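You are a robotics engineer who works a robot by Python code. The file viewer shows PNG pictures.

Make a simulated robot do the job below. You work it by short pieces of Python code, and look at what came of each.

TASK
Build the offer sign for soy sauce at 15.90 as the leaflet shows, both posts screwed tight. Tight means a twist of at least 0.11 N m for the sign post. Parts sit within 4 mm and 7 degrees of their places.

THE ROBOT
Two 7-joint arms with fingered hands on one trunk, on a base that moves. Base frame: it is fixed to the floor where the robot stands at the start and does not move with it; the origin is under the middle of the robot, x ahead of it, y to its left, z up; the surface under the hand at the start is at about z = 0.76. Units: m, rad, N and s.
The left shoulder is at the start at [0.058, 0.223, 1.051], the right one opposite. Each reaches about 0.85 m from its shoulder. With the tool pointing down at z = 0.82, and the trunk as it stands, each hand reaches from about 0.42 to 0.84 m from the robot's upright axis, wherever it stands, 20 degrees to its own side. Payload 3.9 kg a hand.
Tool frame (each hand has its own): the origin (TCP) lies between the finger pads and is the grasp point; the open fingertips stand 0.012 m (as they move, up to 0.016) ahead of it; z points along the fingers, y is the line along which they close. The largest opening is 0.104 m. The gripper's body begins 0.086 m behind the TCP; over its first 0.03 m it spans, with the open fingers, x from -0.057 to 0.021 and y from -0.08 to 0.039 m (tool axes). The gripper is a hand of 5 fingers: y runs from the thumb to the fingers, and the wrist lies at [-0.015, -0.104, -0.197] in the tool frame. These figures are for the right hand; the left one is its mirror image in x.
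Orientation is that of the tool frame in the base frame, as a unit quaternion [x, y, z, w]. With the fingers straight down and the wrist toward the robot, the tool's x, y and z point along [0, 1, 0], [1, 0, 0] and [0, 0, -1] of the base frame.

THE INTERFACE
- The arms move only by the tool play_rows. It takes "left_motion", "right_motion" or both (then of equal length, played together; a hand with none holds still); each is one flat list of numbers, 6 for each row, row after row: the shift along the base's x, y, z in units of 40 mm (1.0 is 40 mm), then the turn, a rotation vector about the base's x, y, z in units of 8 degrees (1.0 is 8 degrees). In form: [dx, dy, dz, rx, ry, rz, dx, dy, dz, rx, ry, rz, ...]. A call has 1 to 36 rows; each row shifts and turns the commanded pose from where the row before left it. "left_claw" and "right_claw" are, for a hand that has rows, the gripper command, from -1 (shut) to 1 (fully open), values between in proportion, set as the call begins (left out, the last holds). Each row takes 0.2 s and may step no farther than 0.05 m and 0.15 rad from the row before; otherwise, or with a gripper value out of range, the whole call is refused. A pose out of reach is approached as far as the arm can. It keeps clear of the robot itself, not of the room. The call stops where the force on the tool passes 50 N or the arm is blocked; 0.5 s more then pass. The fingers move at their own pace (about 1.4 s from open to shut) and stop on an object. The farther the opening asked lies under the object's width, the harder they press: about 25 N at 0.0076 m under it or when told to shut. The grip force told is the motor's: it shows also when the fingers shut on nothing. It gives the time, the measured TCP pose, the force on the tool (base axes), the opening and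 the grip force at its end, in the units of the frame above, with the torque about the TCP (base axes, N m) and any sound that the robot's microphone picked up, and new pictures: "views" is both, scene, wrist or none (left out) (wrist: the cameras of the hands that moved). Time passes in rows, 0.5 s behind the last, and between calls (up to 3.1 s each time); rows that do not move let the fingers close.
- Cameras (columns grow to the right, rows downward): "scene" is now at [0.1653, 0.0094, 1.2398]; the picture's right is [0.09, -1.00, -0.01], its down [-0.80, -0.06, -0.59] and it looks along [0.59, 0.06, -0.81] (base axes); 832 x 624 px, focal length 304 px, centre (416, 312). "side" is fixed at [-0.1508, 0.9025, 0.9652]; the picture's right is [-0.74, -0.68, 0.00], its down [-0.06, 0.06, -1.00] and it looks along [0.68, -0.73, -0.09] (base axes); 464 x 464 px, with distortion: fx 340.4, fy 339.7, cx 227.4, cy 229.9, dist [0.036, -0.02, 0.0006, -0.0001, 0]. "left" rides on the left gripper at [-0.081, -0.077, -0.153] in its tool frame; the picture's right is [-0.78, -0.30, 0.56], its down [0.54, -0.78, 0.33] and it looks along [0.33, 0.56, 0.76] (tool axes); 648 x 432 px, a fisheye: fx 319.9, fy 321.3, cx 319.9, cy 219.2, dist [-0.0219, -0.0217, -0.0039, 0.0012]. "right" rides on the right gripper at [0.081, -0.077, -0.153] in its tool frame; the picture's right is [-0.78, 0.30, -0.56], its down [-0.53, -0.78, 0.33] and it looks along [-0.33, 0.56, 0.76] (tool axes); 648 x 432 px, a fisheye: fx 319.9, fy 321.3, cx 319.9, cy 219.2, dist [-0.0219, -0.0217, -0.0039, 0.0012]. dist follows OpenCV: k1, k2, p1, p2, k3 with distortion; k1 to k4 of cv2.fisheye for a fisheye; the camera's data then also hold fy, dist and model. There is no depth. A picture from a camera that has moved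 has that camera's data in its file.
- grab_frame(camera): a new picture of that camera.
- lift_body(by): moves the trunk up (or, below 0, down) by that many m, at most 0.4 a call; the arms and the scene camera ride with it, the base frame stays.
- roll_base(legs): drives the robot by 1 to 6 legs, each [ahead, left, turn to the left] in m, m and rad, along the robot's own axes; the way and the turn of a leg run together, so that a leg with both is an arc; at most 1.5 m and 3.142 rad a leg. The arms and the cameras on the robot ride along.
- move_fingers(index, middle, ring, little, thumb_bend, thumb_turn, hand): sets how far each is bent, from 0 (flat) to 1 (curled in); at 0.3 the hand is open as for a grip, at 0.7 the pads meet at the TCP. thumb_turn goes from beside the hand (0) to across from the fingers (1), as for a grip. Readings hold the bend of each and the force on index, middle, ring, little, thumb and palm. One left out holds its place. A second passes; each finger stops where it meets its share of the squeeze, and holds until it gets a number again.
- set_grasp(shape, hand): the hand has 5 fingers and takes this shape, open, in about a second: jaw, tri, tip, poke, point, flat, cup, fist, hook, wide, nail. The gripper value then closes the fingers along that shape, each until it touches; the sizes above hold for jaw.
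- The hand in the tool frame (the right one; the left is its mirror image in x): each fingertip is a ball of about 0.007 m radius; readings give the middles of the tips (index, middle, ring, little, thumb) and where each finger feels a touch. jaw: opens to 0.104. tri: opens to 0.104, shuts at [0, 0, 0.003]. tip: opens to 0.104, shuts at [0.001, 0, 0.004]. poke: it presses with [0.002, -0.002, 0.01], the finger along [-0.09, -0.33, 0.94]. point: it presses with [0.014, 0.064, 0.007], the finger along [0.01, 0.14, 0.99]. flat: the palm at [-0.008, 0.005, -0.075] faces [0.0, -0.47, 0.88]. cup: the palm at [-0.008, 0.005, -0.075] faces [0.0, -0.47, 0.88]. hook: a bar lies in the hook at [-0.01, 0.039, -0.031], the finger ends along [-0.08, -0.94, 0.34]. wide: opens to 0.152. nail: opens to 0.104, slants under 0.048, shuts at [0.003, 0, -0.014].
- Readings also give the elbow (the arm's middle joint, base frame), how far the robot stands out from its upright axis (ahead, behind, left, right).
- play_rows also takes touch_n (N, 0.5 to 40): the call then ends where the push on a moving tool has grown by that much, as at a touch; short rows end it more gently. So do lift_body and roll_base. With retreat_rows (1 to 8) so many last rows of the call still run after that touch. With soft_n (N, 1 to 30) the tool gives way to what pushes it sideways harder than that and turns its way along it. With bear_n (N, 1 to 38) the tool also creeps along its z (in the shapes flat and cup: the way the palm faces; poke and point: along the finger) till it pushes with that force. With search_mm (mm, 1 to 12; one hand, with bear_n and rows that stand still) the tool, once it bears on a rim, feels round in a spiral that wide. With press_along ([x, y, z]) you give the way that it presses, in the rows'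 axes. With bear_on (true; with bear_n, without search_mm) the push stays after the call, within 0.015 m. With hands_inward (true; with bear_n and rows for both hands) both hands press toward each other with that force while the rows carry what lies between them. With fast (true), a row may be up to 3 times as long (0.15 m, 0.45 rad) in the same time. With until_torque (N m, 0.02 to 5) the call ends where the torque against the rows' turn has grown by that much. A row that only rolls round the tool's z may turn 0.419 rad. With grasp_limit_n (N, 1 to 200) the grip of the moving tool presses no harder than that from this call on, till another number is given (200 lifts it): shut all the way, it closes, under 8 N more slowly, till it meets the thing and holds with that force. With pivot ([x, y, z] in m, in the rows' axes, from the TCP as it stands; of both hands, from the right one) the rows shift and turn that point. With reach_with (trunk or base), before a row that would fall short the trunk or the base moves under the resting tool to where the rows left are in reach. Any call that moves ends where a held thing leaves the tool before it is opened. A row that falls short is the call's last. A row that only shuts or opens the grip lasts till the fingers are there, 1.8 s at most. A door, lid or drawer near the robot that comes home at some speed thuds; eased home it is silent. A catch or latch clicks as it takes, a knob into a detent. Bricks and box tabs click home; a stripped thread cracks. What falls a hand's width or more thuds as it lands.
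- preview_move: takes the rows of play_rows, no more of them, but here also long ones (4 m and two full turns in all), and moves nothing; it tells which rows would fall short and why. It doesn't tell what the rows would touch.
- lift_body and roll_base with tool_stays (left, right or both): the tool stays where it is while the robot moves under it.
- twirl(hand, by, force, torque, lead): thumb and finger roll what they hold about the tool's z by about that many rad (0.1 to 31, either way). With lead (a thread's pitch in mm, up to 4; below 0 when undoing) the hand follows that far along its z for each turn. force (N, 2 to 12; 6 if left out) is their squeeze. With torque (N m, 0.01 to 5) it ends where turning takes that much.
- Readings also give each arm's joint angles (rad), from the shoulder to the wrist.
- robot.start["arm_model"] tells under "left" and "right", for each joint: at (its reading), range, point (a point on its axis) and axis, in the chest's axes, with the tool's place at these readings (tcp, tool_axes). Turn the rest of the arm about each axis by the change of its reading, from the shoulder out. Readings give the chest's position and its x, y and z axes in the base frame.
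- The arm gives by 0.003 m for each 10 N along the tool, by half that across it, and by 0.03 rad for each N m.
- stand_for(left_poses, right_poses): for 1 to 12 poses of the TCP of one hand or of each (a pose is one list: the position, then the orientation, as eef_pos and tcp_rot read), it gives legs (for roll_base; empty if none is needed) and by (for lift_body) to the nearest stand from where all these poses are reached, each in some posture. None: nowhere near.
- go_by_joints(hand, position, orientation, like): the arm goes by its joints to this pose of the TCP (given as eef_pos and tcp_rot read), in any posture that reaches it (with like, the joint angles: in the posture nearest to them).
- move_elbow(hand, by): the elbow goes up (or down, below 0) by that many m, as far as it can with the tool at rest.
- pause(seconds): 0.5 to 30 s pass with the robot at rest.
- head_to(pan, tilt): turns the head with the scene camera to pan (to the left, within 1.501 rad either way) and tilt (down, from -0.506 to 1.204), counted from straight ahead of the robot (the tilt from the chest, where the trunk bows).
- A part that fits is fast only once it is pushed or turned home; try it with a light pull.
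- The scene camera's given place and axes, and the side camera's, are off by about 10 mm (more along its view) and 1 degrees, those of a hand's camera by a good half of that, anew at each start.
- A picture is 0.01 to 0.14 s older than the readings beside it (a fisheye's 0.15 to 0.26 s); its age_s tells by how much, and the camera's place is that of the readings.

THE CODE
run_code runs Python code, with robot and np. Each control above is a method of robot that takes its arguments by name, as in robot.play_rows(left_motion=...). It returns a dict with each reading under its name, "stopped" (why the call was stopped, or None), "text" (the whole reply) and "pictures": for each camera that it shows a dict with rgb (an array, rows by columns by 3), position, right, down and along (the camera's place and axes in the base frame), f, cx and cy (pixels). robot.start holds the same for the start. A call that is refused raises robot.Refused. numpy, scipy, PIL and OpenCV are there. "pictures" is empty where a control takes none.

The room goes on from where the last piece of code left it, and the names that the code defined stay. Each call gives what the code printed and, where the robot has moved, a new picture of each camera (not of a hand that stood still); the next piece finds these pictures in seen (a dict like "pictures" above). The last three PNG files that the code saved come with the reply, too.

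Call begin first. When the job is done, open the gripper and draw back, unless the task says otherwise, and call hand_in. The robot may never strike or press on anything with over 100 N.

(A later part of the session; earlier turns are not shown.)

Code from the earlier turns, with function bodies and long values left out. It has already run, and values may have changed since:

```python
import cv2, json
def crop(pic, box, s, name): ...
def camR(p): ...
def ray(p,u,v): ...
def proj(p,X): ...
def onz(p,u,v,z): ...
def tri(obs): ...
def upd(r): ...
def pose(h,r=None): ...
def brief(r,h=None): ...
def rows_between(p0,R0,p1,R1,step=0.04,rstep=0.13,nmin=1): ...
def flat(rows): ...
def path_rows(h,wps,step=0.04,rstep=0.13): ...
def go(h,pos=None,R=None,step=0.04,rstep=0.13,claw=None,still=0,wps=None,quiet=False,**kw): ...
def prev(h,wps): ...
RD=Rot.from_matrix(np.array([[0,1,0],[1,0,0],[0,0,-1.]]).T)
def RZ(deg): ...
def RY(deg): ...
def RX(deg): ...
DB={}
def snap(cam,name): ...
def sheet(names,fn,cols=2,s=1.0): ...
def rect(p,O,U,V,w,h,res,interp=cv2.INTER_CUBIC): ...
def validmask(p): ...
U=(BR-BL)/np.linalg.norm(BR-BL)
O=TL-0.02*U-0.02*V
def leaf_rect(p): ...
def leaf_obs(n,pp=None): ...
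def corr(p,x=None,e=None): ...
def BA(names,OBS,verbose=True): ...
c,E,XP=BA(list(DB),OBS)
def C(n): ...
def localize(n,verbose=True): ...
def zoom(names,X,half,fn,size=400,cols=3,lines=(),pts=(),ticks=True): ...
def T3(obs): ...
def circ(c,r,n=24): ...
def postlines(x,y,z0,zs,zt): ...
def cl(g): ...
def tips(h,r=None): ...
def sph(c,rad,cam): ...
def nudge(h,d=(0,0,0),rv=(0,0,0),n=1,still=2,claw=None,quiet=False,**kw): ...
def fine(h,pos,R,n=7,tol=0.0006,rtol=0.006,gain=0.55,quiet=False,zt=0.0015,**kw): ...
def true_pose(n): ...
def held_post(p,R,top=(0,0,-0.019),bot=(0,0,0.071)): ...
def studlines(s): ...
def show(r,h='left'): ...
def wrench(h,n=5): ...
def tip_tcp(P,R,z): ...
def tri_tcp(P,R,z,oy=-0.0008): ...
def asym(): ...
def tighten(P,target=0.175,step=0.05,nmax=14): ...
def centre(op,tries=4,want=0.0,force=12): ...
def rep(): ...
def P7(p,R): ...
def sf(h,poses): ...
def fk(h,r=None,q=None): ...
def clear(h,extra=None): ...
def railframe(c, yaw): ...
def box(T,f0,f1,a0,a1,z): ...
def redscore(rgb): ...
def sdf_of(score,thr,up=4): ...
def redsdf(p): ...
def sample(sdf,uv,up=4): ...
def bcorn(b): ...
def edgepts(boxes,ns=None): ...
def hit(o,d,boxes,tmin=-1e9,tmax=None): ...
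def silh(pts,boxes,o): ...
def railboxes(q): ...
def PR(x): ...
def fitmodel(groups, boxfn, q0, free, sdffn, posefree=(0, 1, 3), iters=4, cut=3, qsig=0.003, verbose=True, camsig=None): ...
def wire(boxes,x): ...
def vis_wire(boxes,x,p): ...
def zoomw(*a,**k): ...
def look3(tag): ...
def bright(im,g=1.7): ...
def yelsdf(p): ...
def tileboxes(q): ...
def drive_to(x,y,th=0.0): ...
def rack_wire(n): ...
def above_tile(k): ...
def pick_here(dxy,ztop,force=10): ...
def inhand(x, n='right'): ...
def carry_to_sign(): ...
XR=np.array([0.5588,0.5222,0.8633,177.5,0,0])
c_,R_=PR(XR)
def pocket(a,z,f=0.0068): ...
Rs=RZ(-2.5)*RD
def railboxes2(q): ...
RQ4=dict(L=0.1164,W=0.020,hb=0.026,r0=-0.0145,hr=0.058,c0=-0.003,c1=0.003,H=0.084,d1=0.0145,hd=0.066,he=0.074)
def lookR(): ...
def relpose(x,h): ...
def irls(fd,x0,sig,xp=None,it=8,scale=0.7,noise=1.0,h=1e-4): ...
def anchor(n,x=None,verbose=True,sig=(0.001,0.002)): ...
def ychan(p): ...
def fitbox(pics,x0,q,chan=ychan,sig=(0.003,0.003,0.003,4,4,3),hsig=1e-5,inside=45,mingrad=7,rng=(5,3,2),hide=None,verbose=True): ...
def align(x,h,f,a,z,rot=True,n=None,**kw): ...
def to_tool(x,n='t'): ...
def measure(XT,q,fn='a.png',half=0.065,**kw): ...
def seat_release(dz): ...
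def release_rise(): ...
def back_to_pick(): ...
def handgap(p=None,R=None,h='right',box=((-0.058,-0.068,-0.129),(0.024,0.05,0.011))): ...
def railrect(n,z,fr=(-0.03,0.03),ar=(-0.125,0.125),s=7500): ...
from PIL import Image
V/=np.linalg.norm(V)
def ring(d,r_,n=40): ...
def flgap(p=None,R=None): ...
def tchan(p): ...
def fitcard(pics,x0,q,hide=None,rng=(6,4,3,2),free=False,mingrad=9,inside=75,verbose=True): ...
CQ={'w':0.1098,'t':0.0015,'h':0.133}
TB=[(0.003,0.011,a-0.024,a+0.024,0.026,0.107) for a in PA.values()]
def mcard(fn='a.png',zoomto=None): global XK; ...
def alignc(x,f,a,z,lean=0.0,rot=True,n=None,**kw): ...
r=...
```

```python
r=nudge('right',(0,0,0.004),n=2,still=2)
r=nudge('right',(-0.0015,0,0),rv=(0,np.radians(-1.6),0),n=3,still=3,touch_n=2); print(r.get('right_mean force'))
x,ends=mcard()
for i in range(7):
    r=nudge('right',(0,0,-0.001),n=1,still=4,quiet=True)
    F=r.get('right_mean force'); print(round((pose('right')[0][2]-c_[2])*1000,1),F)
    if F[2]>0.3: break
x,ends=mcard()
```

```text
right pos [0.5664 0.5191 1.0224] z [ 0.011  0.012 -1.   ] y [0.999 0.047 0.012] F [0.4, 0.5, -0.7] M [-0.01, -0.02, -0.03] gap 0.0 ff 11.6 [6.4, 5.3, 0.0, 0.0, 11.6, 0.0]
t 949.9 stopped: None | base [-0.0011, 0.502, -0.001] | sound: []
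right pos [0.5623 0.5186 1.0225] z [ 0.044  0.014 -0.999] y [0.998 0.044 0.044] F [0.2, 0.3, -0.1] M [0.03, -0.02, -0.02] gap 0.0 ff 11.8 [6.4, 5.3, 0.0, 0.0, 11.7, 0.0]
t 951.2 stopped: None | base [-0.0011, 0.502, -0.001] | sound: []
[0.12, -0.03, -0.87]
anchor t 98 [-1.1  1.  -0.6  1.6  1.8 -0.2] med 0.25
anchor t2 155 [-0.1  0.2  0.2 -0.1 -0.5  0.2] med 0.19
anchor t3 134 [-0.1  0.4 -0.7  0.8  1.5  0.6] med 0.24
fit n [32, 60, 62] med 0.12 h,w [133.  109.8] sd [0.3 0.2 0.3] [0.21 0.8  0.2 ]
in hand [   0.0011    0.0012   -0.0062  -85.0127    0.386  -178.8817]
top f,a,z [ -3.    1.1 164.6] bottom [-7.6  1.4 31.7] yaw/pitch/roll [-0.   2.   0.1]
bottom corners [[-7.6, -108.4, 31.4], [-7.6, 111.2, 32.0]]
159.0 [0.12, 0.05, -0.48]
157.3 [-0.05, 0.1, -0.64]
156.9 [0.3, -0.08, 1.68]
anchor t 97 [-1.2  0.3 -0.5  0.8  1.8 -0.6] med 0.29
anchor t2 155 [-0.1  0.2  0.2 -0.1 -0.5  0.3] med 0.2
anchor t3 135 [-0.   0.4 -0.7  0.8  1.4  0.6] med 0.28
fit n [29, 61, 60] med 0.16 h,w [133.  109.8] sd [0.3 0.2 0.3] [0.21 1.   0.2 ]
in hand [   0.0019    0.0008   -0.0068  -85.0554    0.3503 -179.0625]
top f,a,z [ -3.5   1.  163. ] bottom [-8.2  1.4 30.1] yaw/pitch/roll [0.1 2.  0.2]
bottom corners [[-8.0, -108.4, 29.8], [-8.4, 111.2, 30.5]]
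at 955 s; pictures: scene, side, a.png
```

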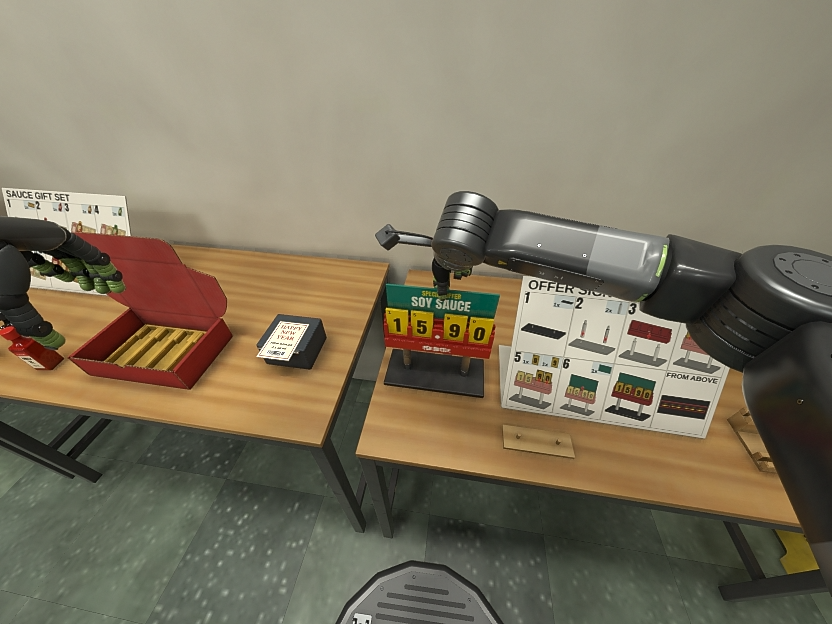

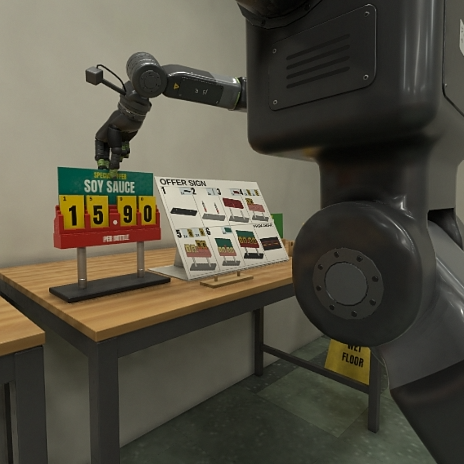

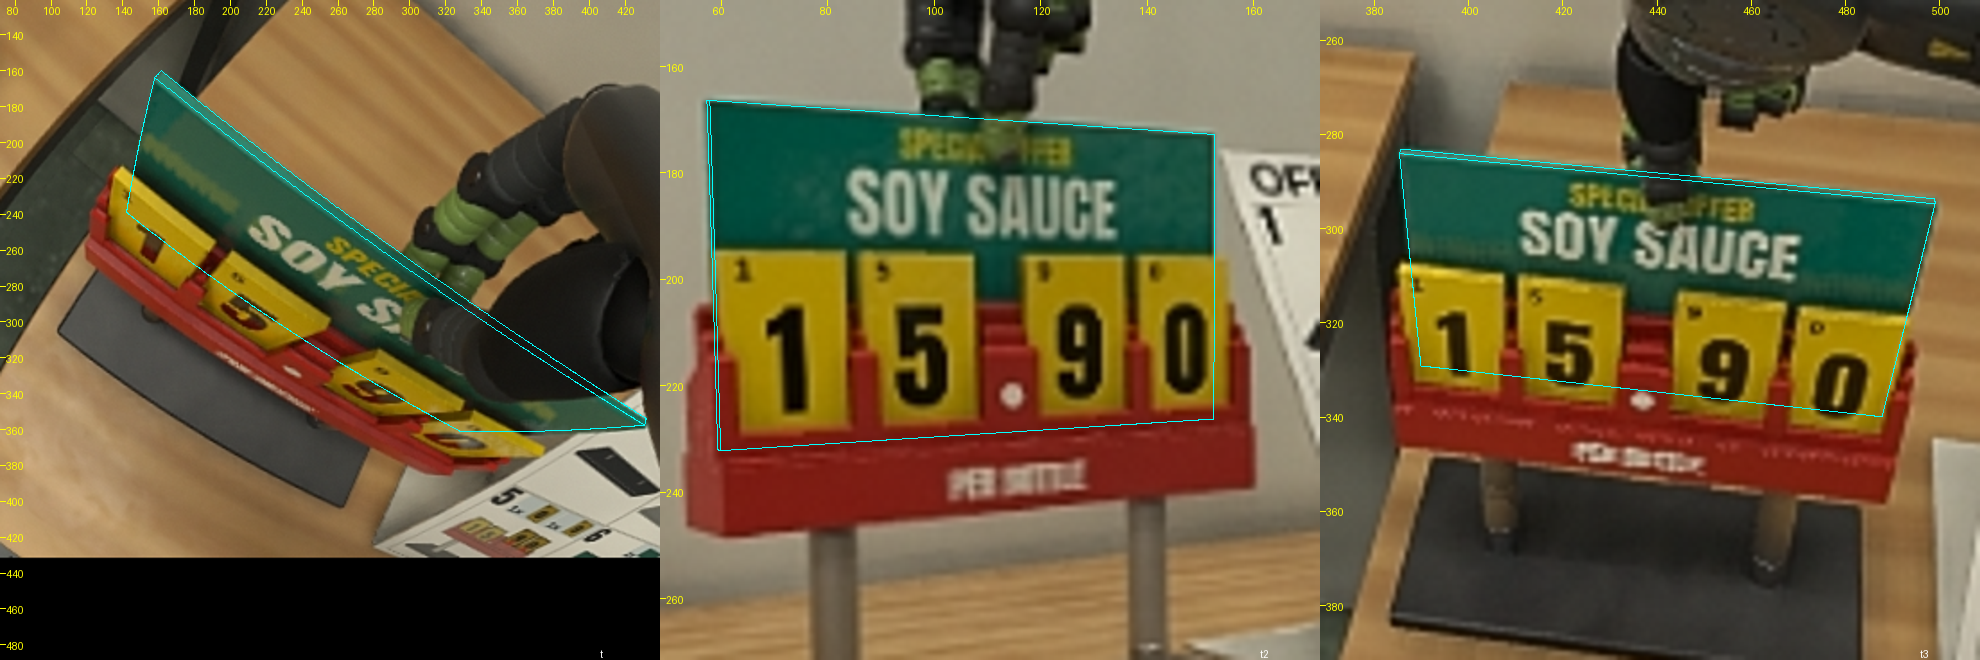

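```python
r=nudge('right',(0,0,0.0005),claw=cl(0.028),still=4)
r=nudge('right',(0,0,0.06),n=6,still=3,touch_n=3)
lookR()
xf,h,w=fitcard([C(n) for n in ('t','t2','t3')],x,CQ,hide=[(railboxes2(RQ4)+TB,XR)]); relpose(xf,h)
zoomw(['t','t2','t3'],pocket(0,0.07,0),0.16,'a.png',[(tileboxes(CQ),xf)],size=660,cols=3)
```

```text
right pos [0.5642 0.5186 1.0198] z [ 0.044  0.011 -0.999] y [0.998 0.045 0.044] F [0.4, 0.1, 0.4] M [0.0, 0.03, 0.01] gap 0.0296 ff 0.0 [0.0, 0.0, 0.0, 0.0, 0.1, 0.0]
t 956.9 stopped: None | base [-0.0011, 0.502, -0.001] | sound: []
right pos [0.5633 0.5203 1.0798] z [ 0.044  0.011 -0.999] y [0.998 0.045 0.044] F [1.0, -0.4, 0.3] M [0.01, 0.01, 0.0] gap 0.0296 ff 0.1 [0.0, 0.0, 0.0, 0.0, 0.0, 0.0]
t 960.1 stopped: None | base [-0.0011, 0.502, -0.001] | sound: []
anchor t 101 [-0.3  0.4 -0.5  1.1  0.9  0. ] med 0.22
anchor t2 154 [-0.1  0.2  0.2 -0.1 -0.5  0.3] med 0.2
anchor t3 135 [-0.1  0.4 -0.7  0.8  1.5  0.6] med 0.28
fit n [27, 95, 62] med 0.13 h,w [133.  109.8] sd [0.3 0.2 0.2] [0.2  1.08 0.15]
top f,a,z [ -3.3   1.  163.1] bottom [-9.7  1.5 30.3] yaw/pitch/roll [0.1 2.8 0.3]
at 960 s; pictures: scene, right, side, a.png
```

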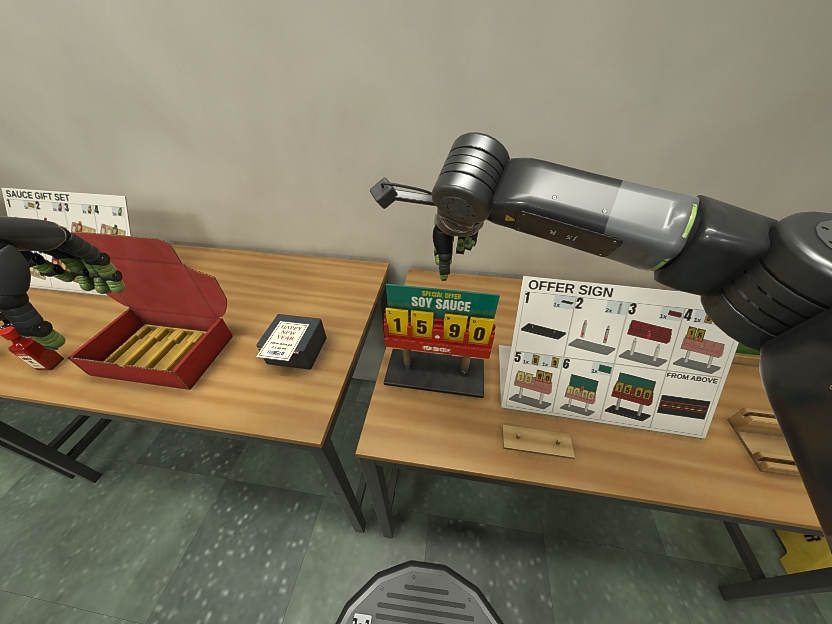

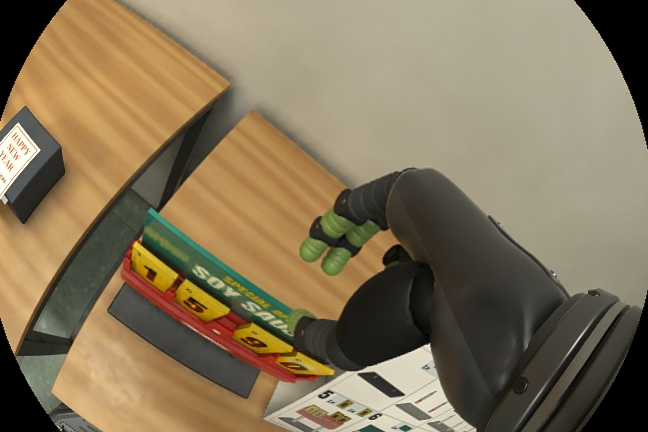

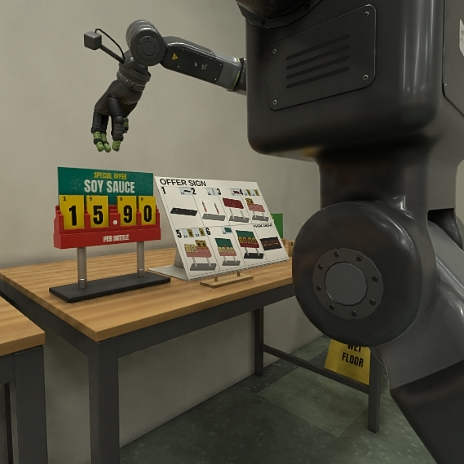

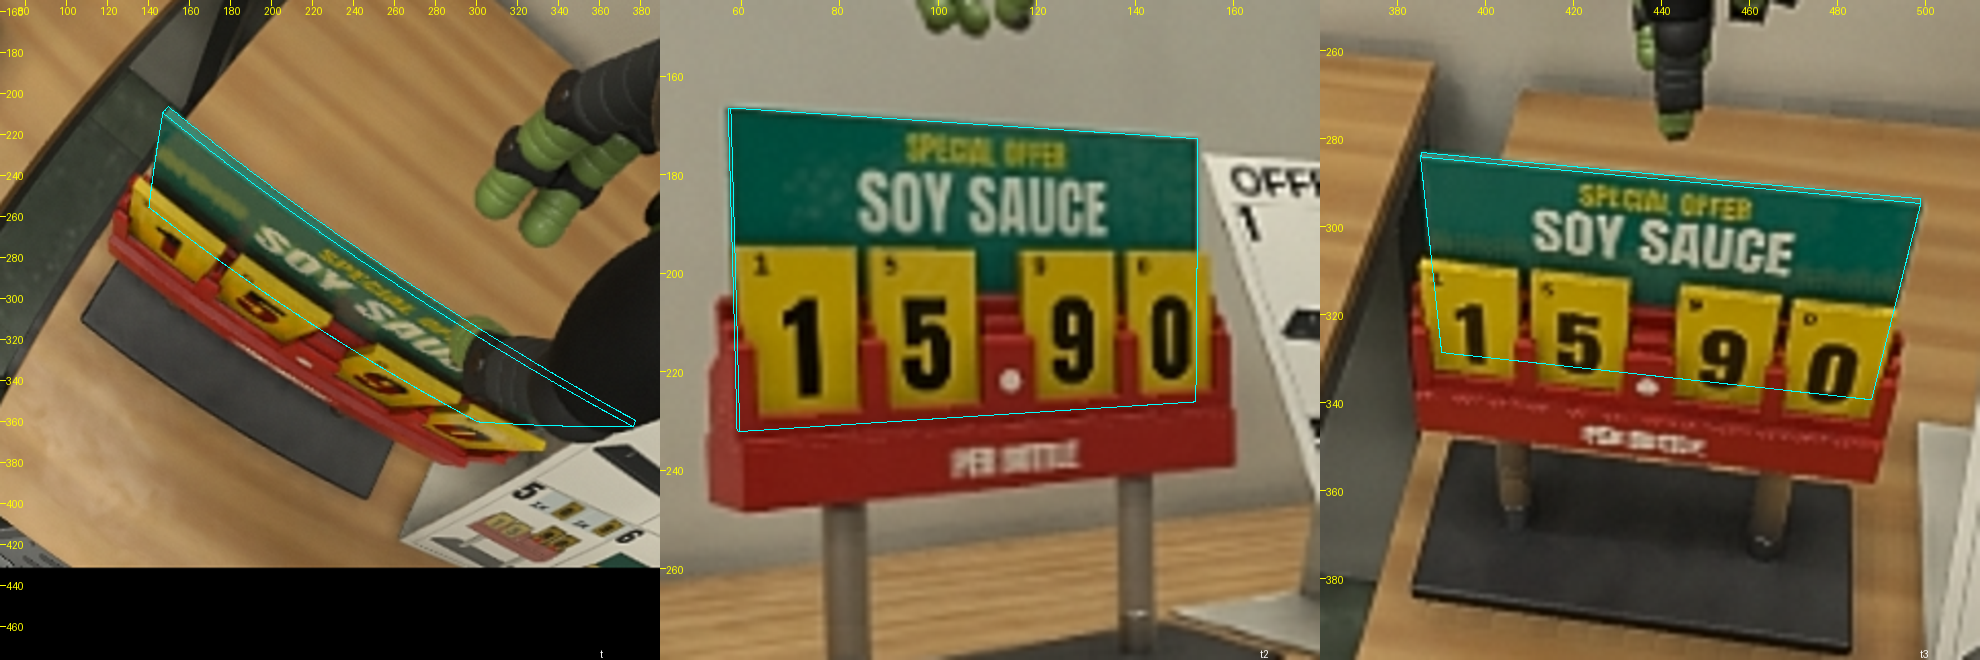

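```python
r=go('right',wps=[([0.58,0.51,1.11],Rs),([0.66,0.47,1.10],RZ(-2.5)*RY(12)*RD)],step=0.025,still=3); clear('right')
snap('right','f1'); E.pop('f1',None); anchor('f1')
zoomw(['f1'],pocket(0,0.08,0),0.15,'a.png',[],size=1100,cols=1)
r=go('right',wps=[([0.56,0.46,1.12],Rs),([0.42,0.36,1.10],Rs),([0.40,0.20,1.00],Rs)],step=0.03,still=3); clear('right')
snap('right','f2'); E.pop('f2',None); localize('f2')
best=None
im1,_=rect(C('f2'),O,U,V,1840,1360,0.00025)
Image.fromarray(im1).save('b.png')
```

```text
right pos [0.6593 0.4691 1.1006] z [-0.207  0.009 -0.978] y [ 0.977 -0.042 -0.207] F [0.0, -0.5, -1.0] M [0.04, -0.01, 0.01] gap 0.0296 ff 0.0 [0.0, 0.0, 0.1, 0.1, 0.0, 0.0]
t 962.8 stopped: None | base [-0.0011, 0.502, -0.001] | sound: []
axis-to-leaflet: upper 0.362 fore 0.299 wrist 0.263 hand 0.140 cam 0.263 elbow [0.341 0.307 1.247] wrist [0.596 0.455 1.316]
anchor f1 98 [ 1.3  0.7  0.3  0.9 -1.7 -0.4] med 0.43
right pos [0.401  0.1999 0.9981] z [-0.004  0.004 -1.   ] y [ 0.999 -0.044 -0.004] F [-0.5, 0.3, 0.4] M [0.0, -0.01, 0.04] gap 0.0296 ff 0.1 [0.0, 0.1, 0.1, 0.0, 0.1, 0.0]
t 967.8 stopped: None | base [-0.0011, 0.502, -0.001] | sound: []
axis-to-leaflet: upper 0.516 fore 0.367 wrist 0.316 hand 0.176 cam 0.316 elbow [ 0.099 -0.042  1.18 ] wrist [0.296 0.187 1.197]
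f2 37 e [-2.1  0.7 -0.4 -2.4  0.1 -0.3] rms 0.14
at 968 s; pictures: scene, right, side, a.png, b.png
```

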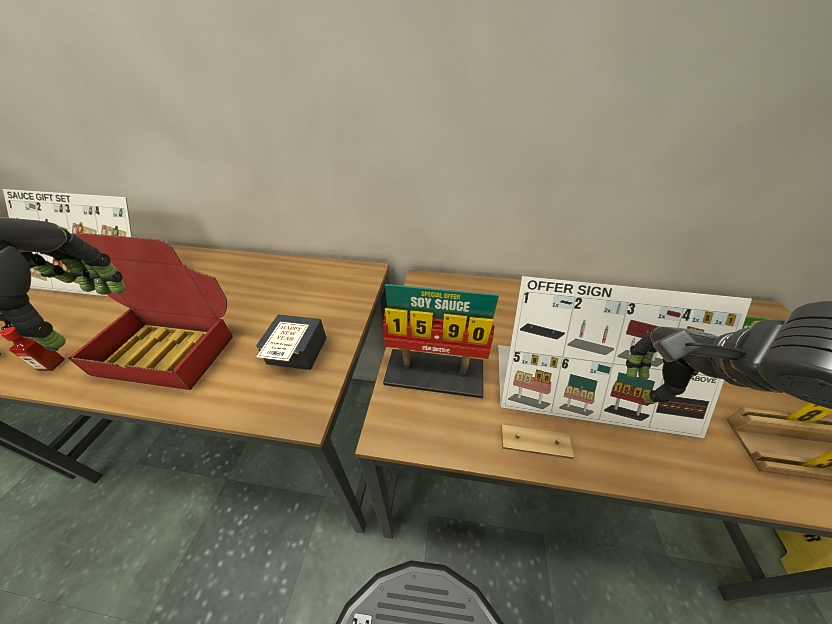

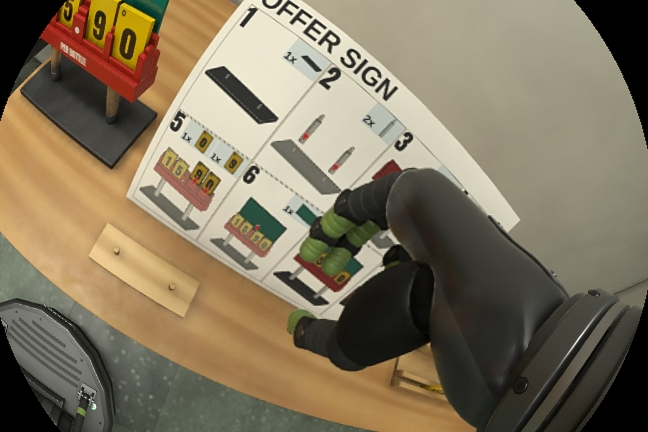

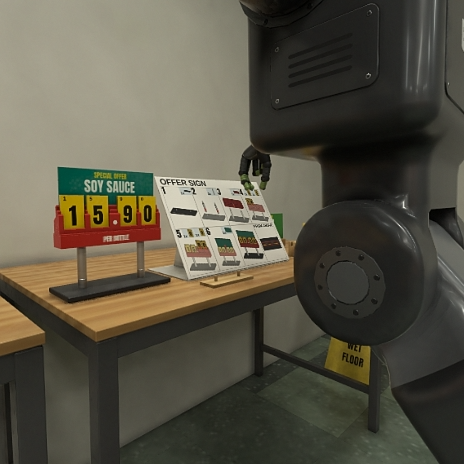

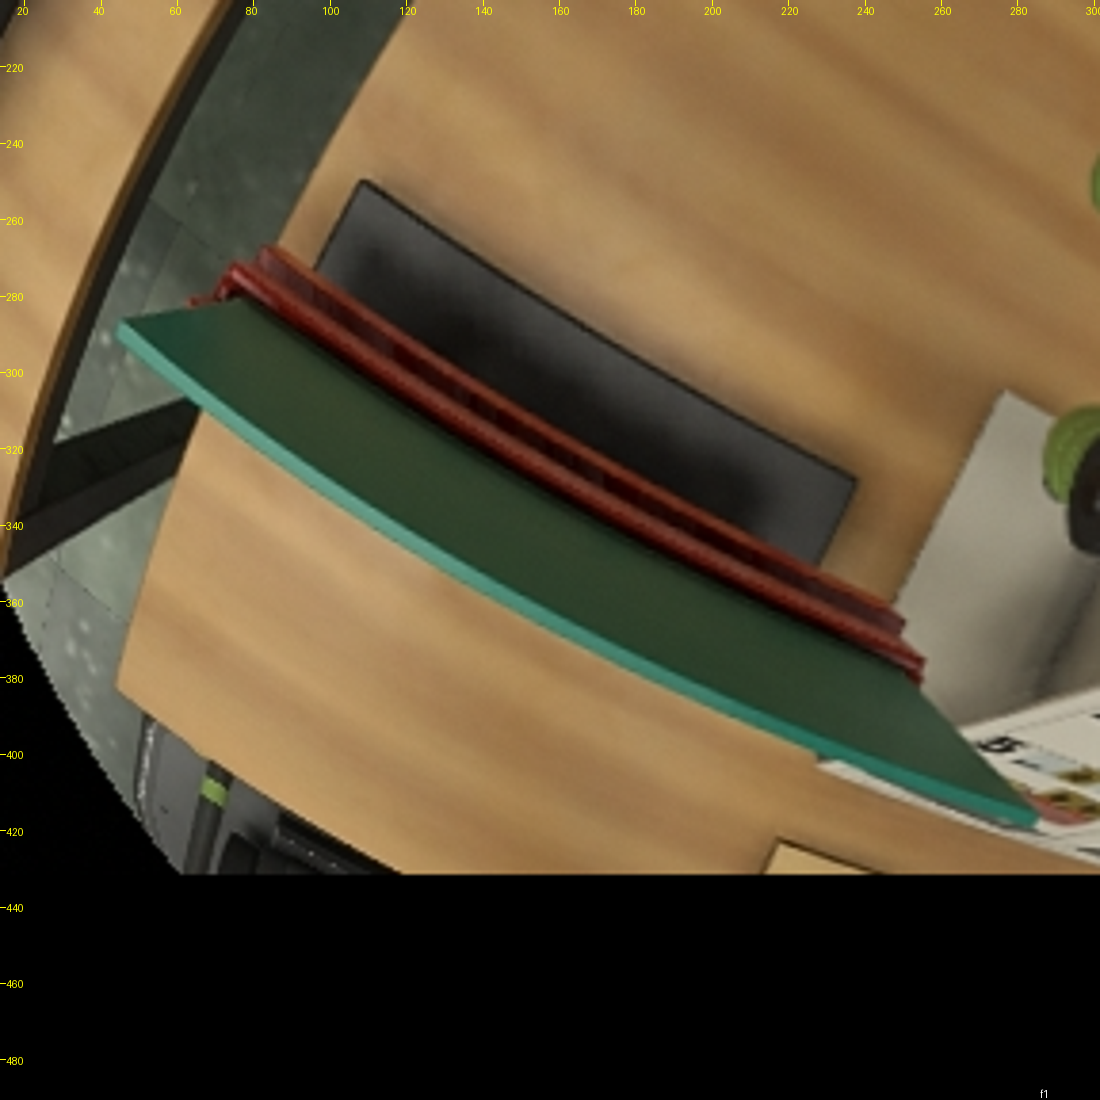

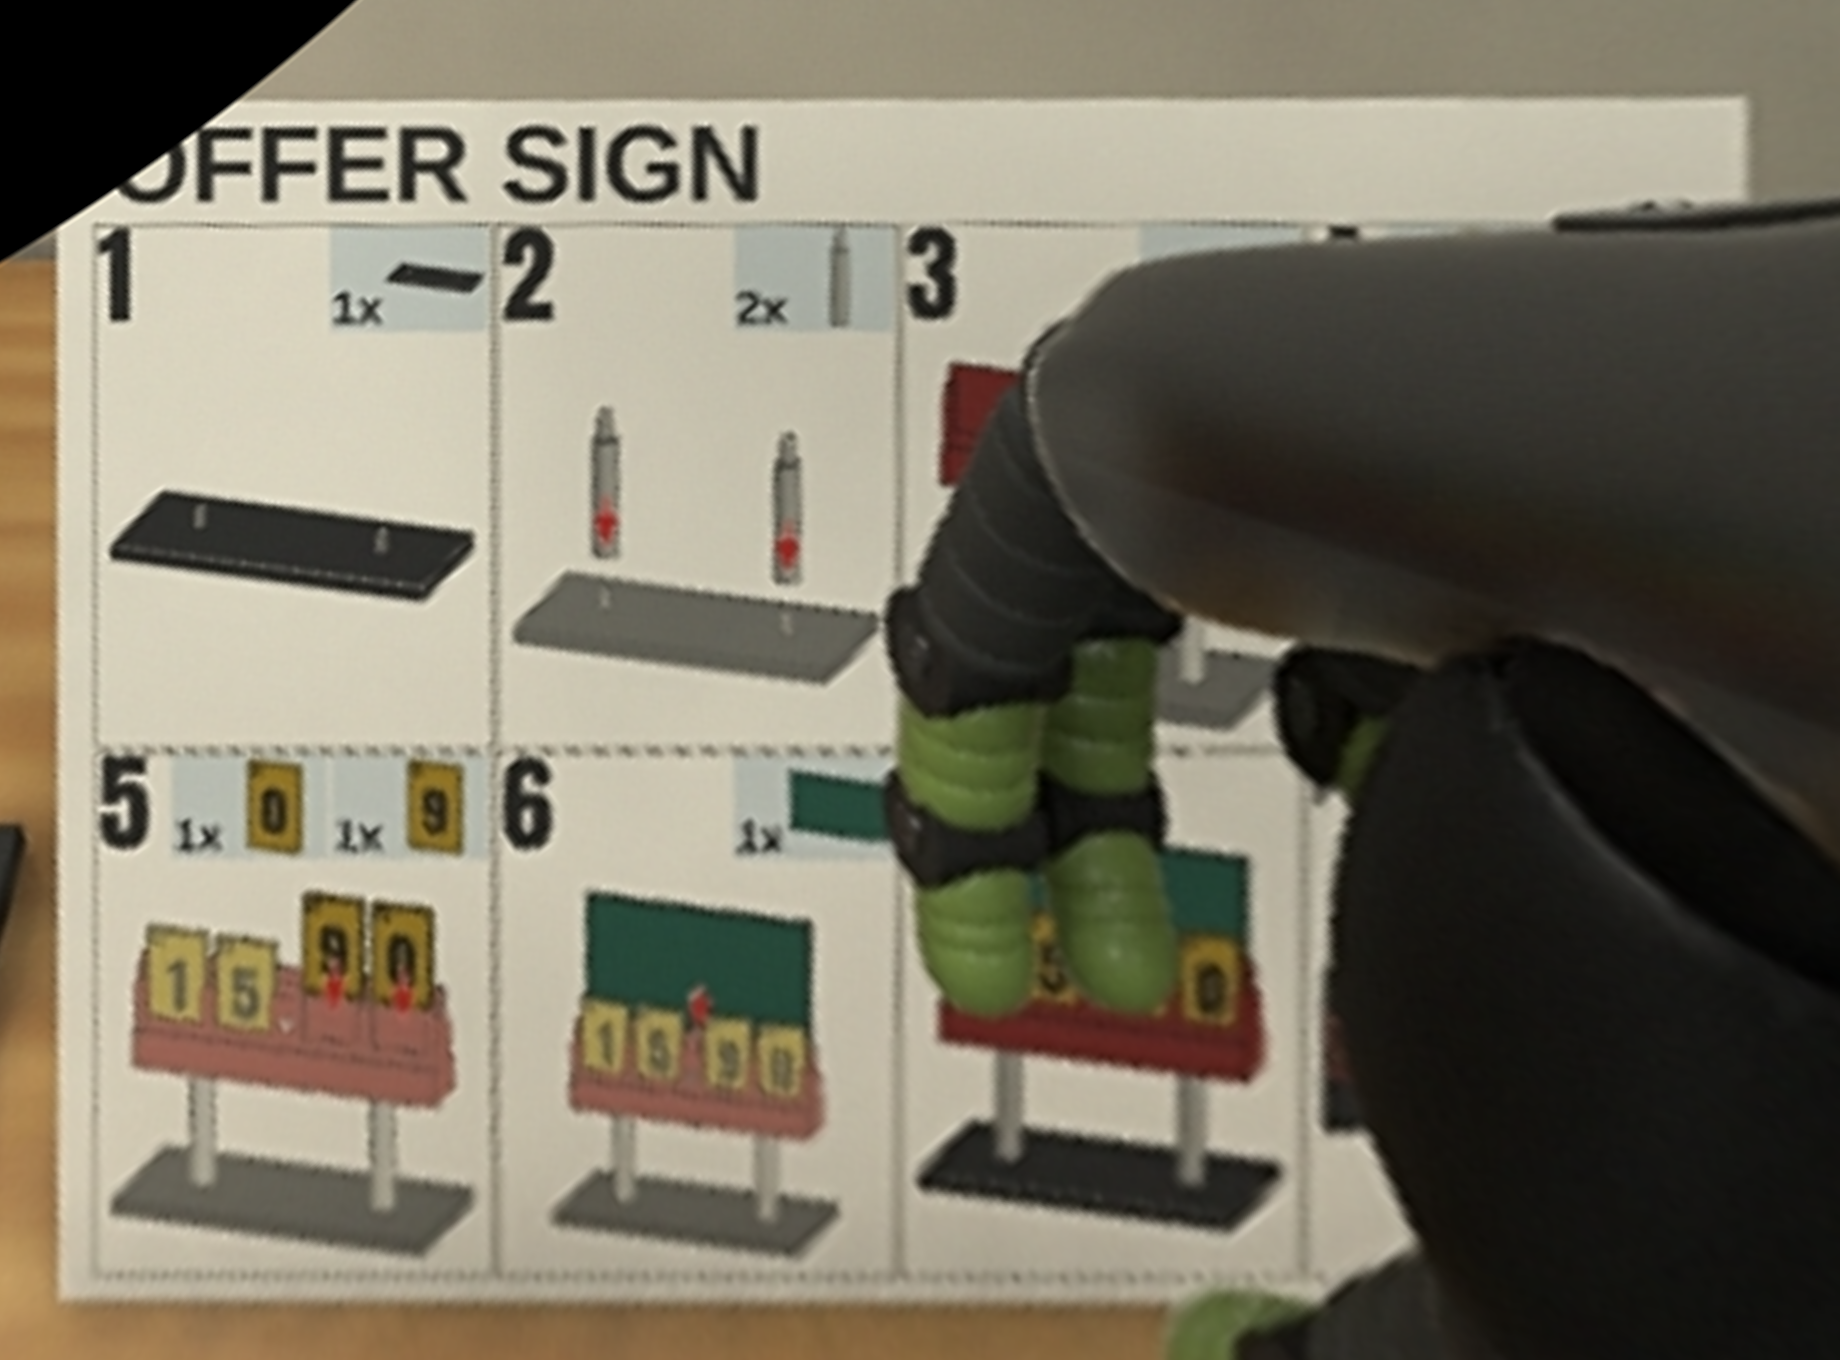

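```python
r=drive_to(0.0,0.30)
r=go('right',[0.41,-0.03,0.96],Rs,step=0.03,still=3); clear('right')
snap('right','f3'); E.pop('f3',None); localize('f3')
im1,_=rect(C('f3'),O+U*0.22+V*0.18,U,V,1100,750,0.0002)
r=go('right',[0.36,0.02,1.10],Rs,step=0.03,still=1)
r=upd(robot.set_grasp(shape='jaw',hand='right'))
r=nudge('right',claw=1,still=2)
r=upd(robot.head_to(pan=0.1,tilt=0.75))
r=upd(robot.pause(seconds=3)); print(r['right_opening'] if 'right_opening' in r else '', r.get('left_opening'))
snap('side','t2'); snap('scene','t3')
for n in ('t2','t3'): E.pop(n,None); anchor(n)
xf2,h,w=fitcard([C(n) for n in ('t2','t3')],xf,CQ,hide=[(railboxes2(RQ4)+TB,XR)]); relpose(xf2,h)
s=cv2.resize(np.ascontiguousarray(DB['t2']['rgb'][155:315,35:195]),(750,750),interpolation=cv2.INTER_CUBIC)
Image.fromarray(np.hstack([im1,s])).save('a.png')
for n in ('t2','t3'): E.pop(n,None); localize(n)
```

```text
base [-0.0006, 0.3001, 0.0] None
right pos [ 0.4098 -0.0281  0.9598] z [-0.004  0.004 -1.   ] y [ 0.999 -0.044 -0.004] F [0.0, 0.2, 0.3] M [0.01, 0.03, 0.01] gap 0.0296 ff 0.1 [0.1, 0.0, 0.0, 0.0, 0.1, 0.0]
t 971.0 stopped: None | base [-0.0006, 0.3002, 0.0] | sound: []
axis-to-leaflet: upper 0.551 fore 0.327 wrist 0.277 hand 0.138 cam 0.277 elbow [ 0.084 -0.248  1.175] wrist [ 0.305 -0.041  1.159]
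f3 43 e [-1.4  0.1 -0.7  0.4 -0.4  1.6] rms 0.07
right pos [0.3587 0.021  1.1001] z [ 0.004 -0.007 -1.   ] y [ 0.999 -0.042  0.004] F [-0.6, 0.2, -0.7] M [-0.01, 0.0, -0.03] gap 0.0296 ff 0.1 [0.0, 0.1, 0.0, 0.0, 0.0, 0.0]
t 972.8 stopped: None | base [-0.0006, 0.3002, 0.0] | sound: []
right pos [0.3587 0.0211 1.1001] z [ 0.001 -0.007 -1.   ] y [ 0.999 -0.045  0.002] F [0.6, 0.4, 0.5] M [0.02, 0.0, 0.0] gap 0.1038 ff 0.1 [0.0, 0.0, 0.0, 0.1, 0.0, 0.1]
t 974.5 stopped: None | base [-0.0006, 0.3002, 0.0] | sound: []
 None
anchor t2 161 [-0.1  0.2  0.2 -0.1 -0.6  0.2] med 0.22
anchor t3 123 [-0.3 -0.1 -0.2 -0.3  1.1 -0.1] med 0.25
fit n [94, 61] med 0.09 h,w [133.  109.8] sd [0.4 0.3 0.2] [0.24 1.45 0.15]
top f,a,z [ -4.1   1.2 162.7] bottom [-11.4   1.3  29.9] yaw/pitch/roll [0.1 3.2 0.1]
t2 64 e [ 0.3  0.1 -0.2 -0.  -0.3 -0.3] rms 0.08
t3 69 e [-1.   0.6 -0.4  0.4 -0.3  0.4] rms 0.04
at 979 s; pictures: scene, right, left, side, a.png
```

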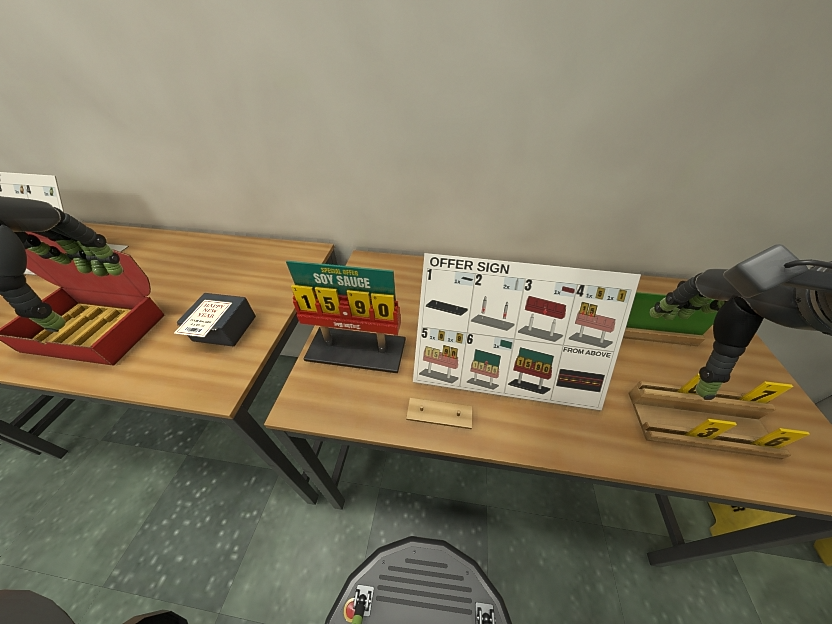

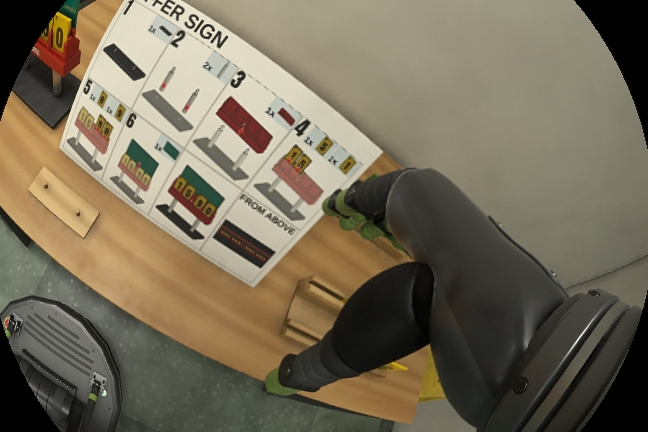

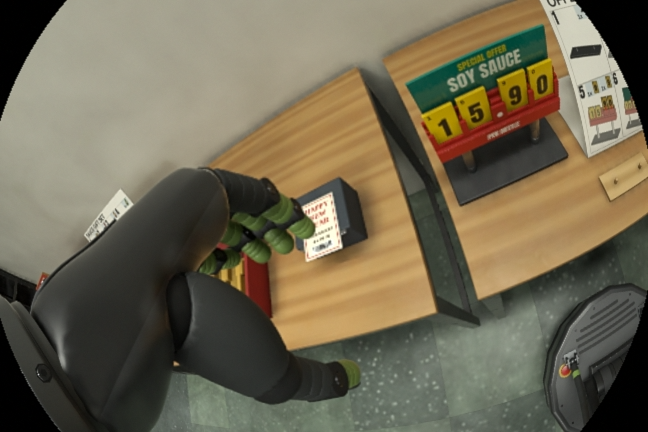

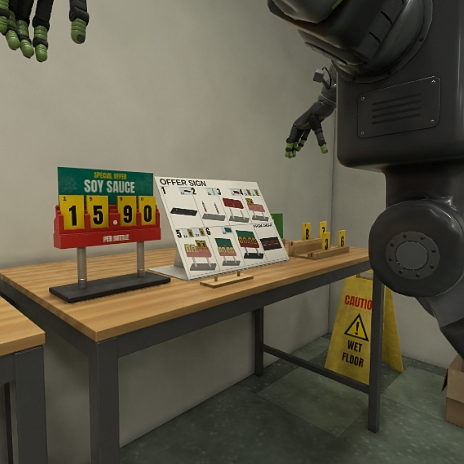

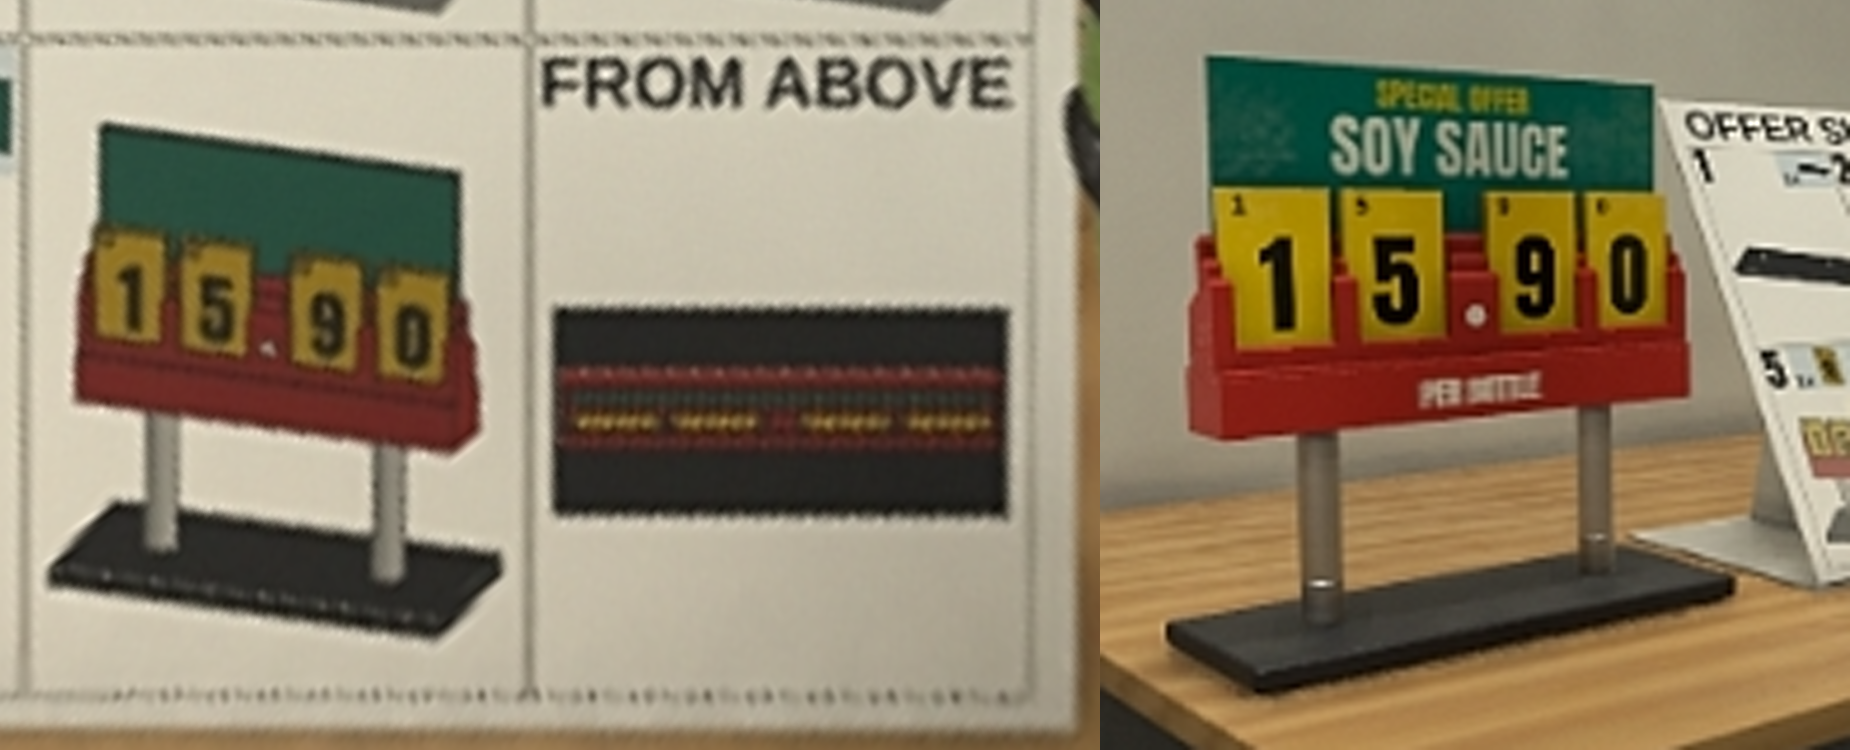

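Request:
hand_in()

```text
Handed in.
```

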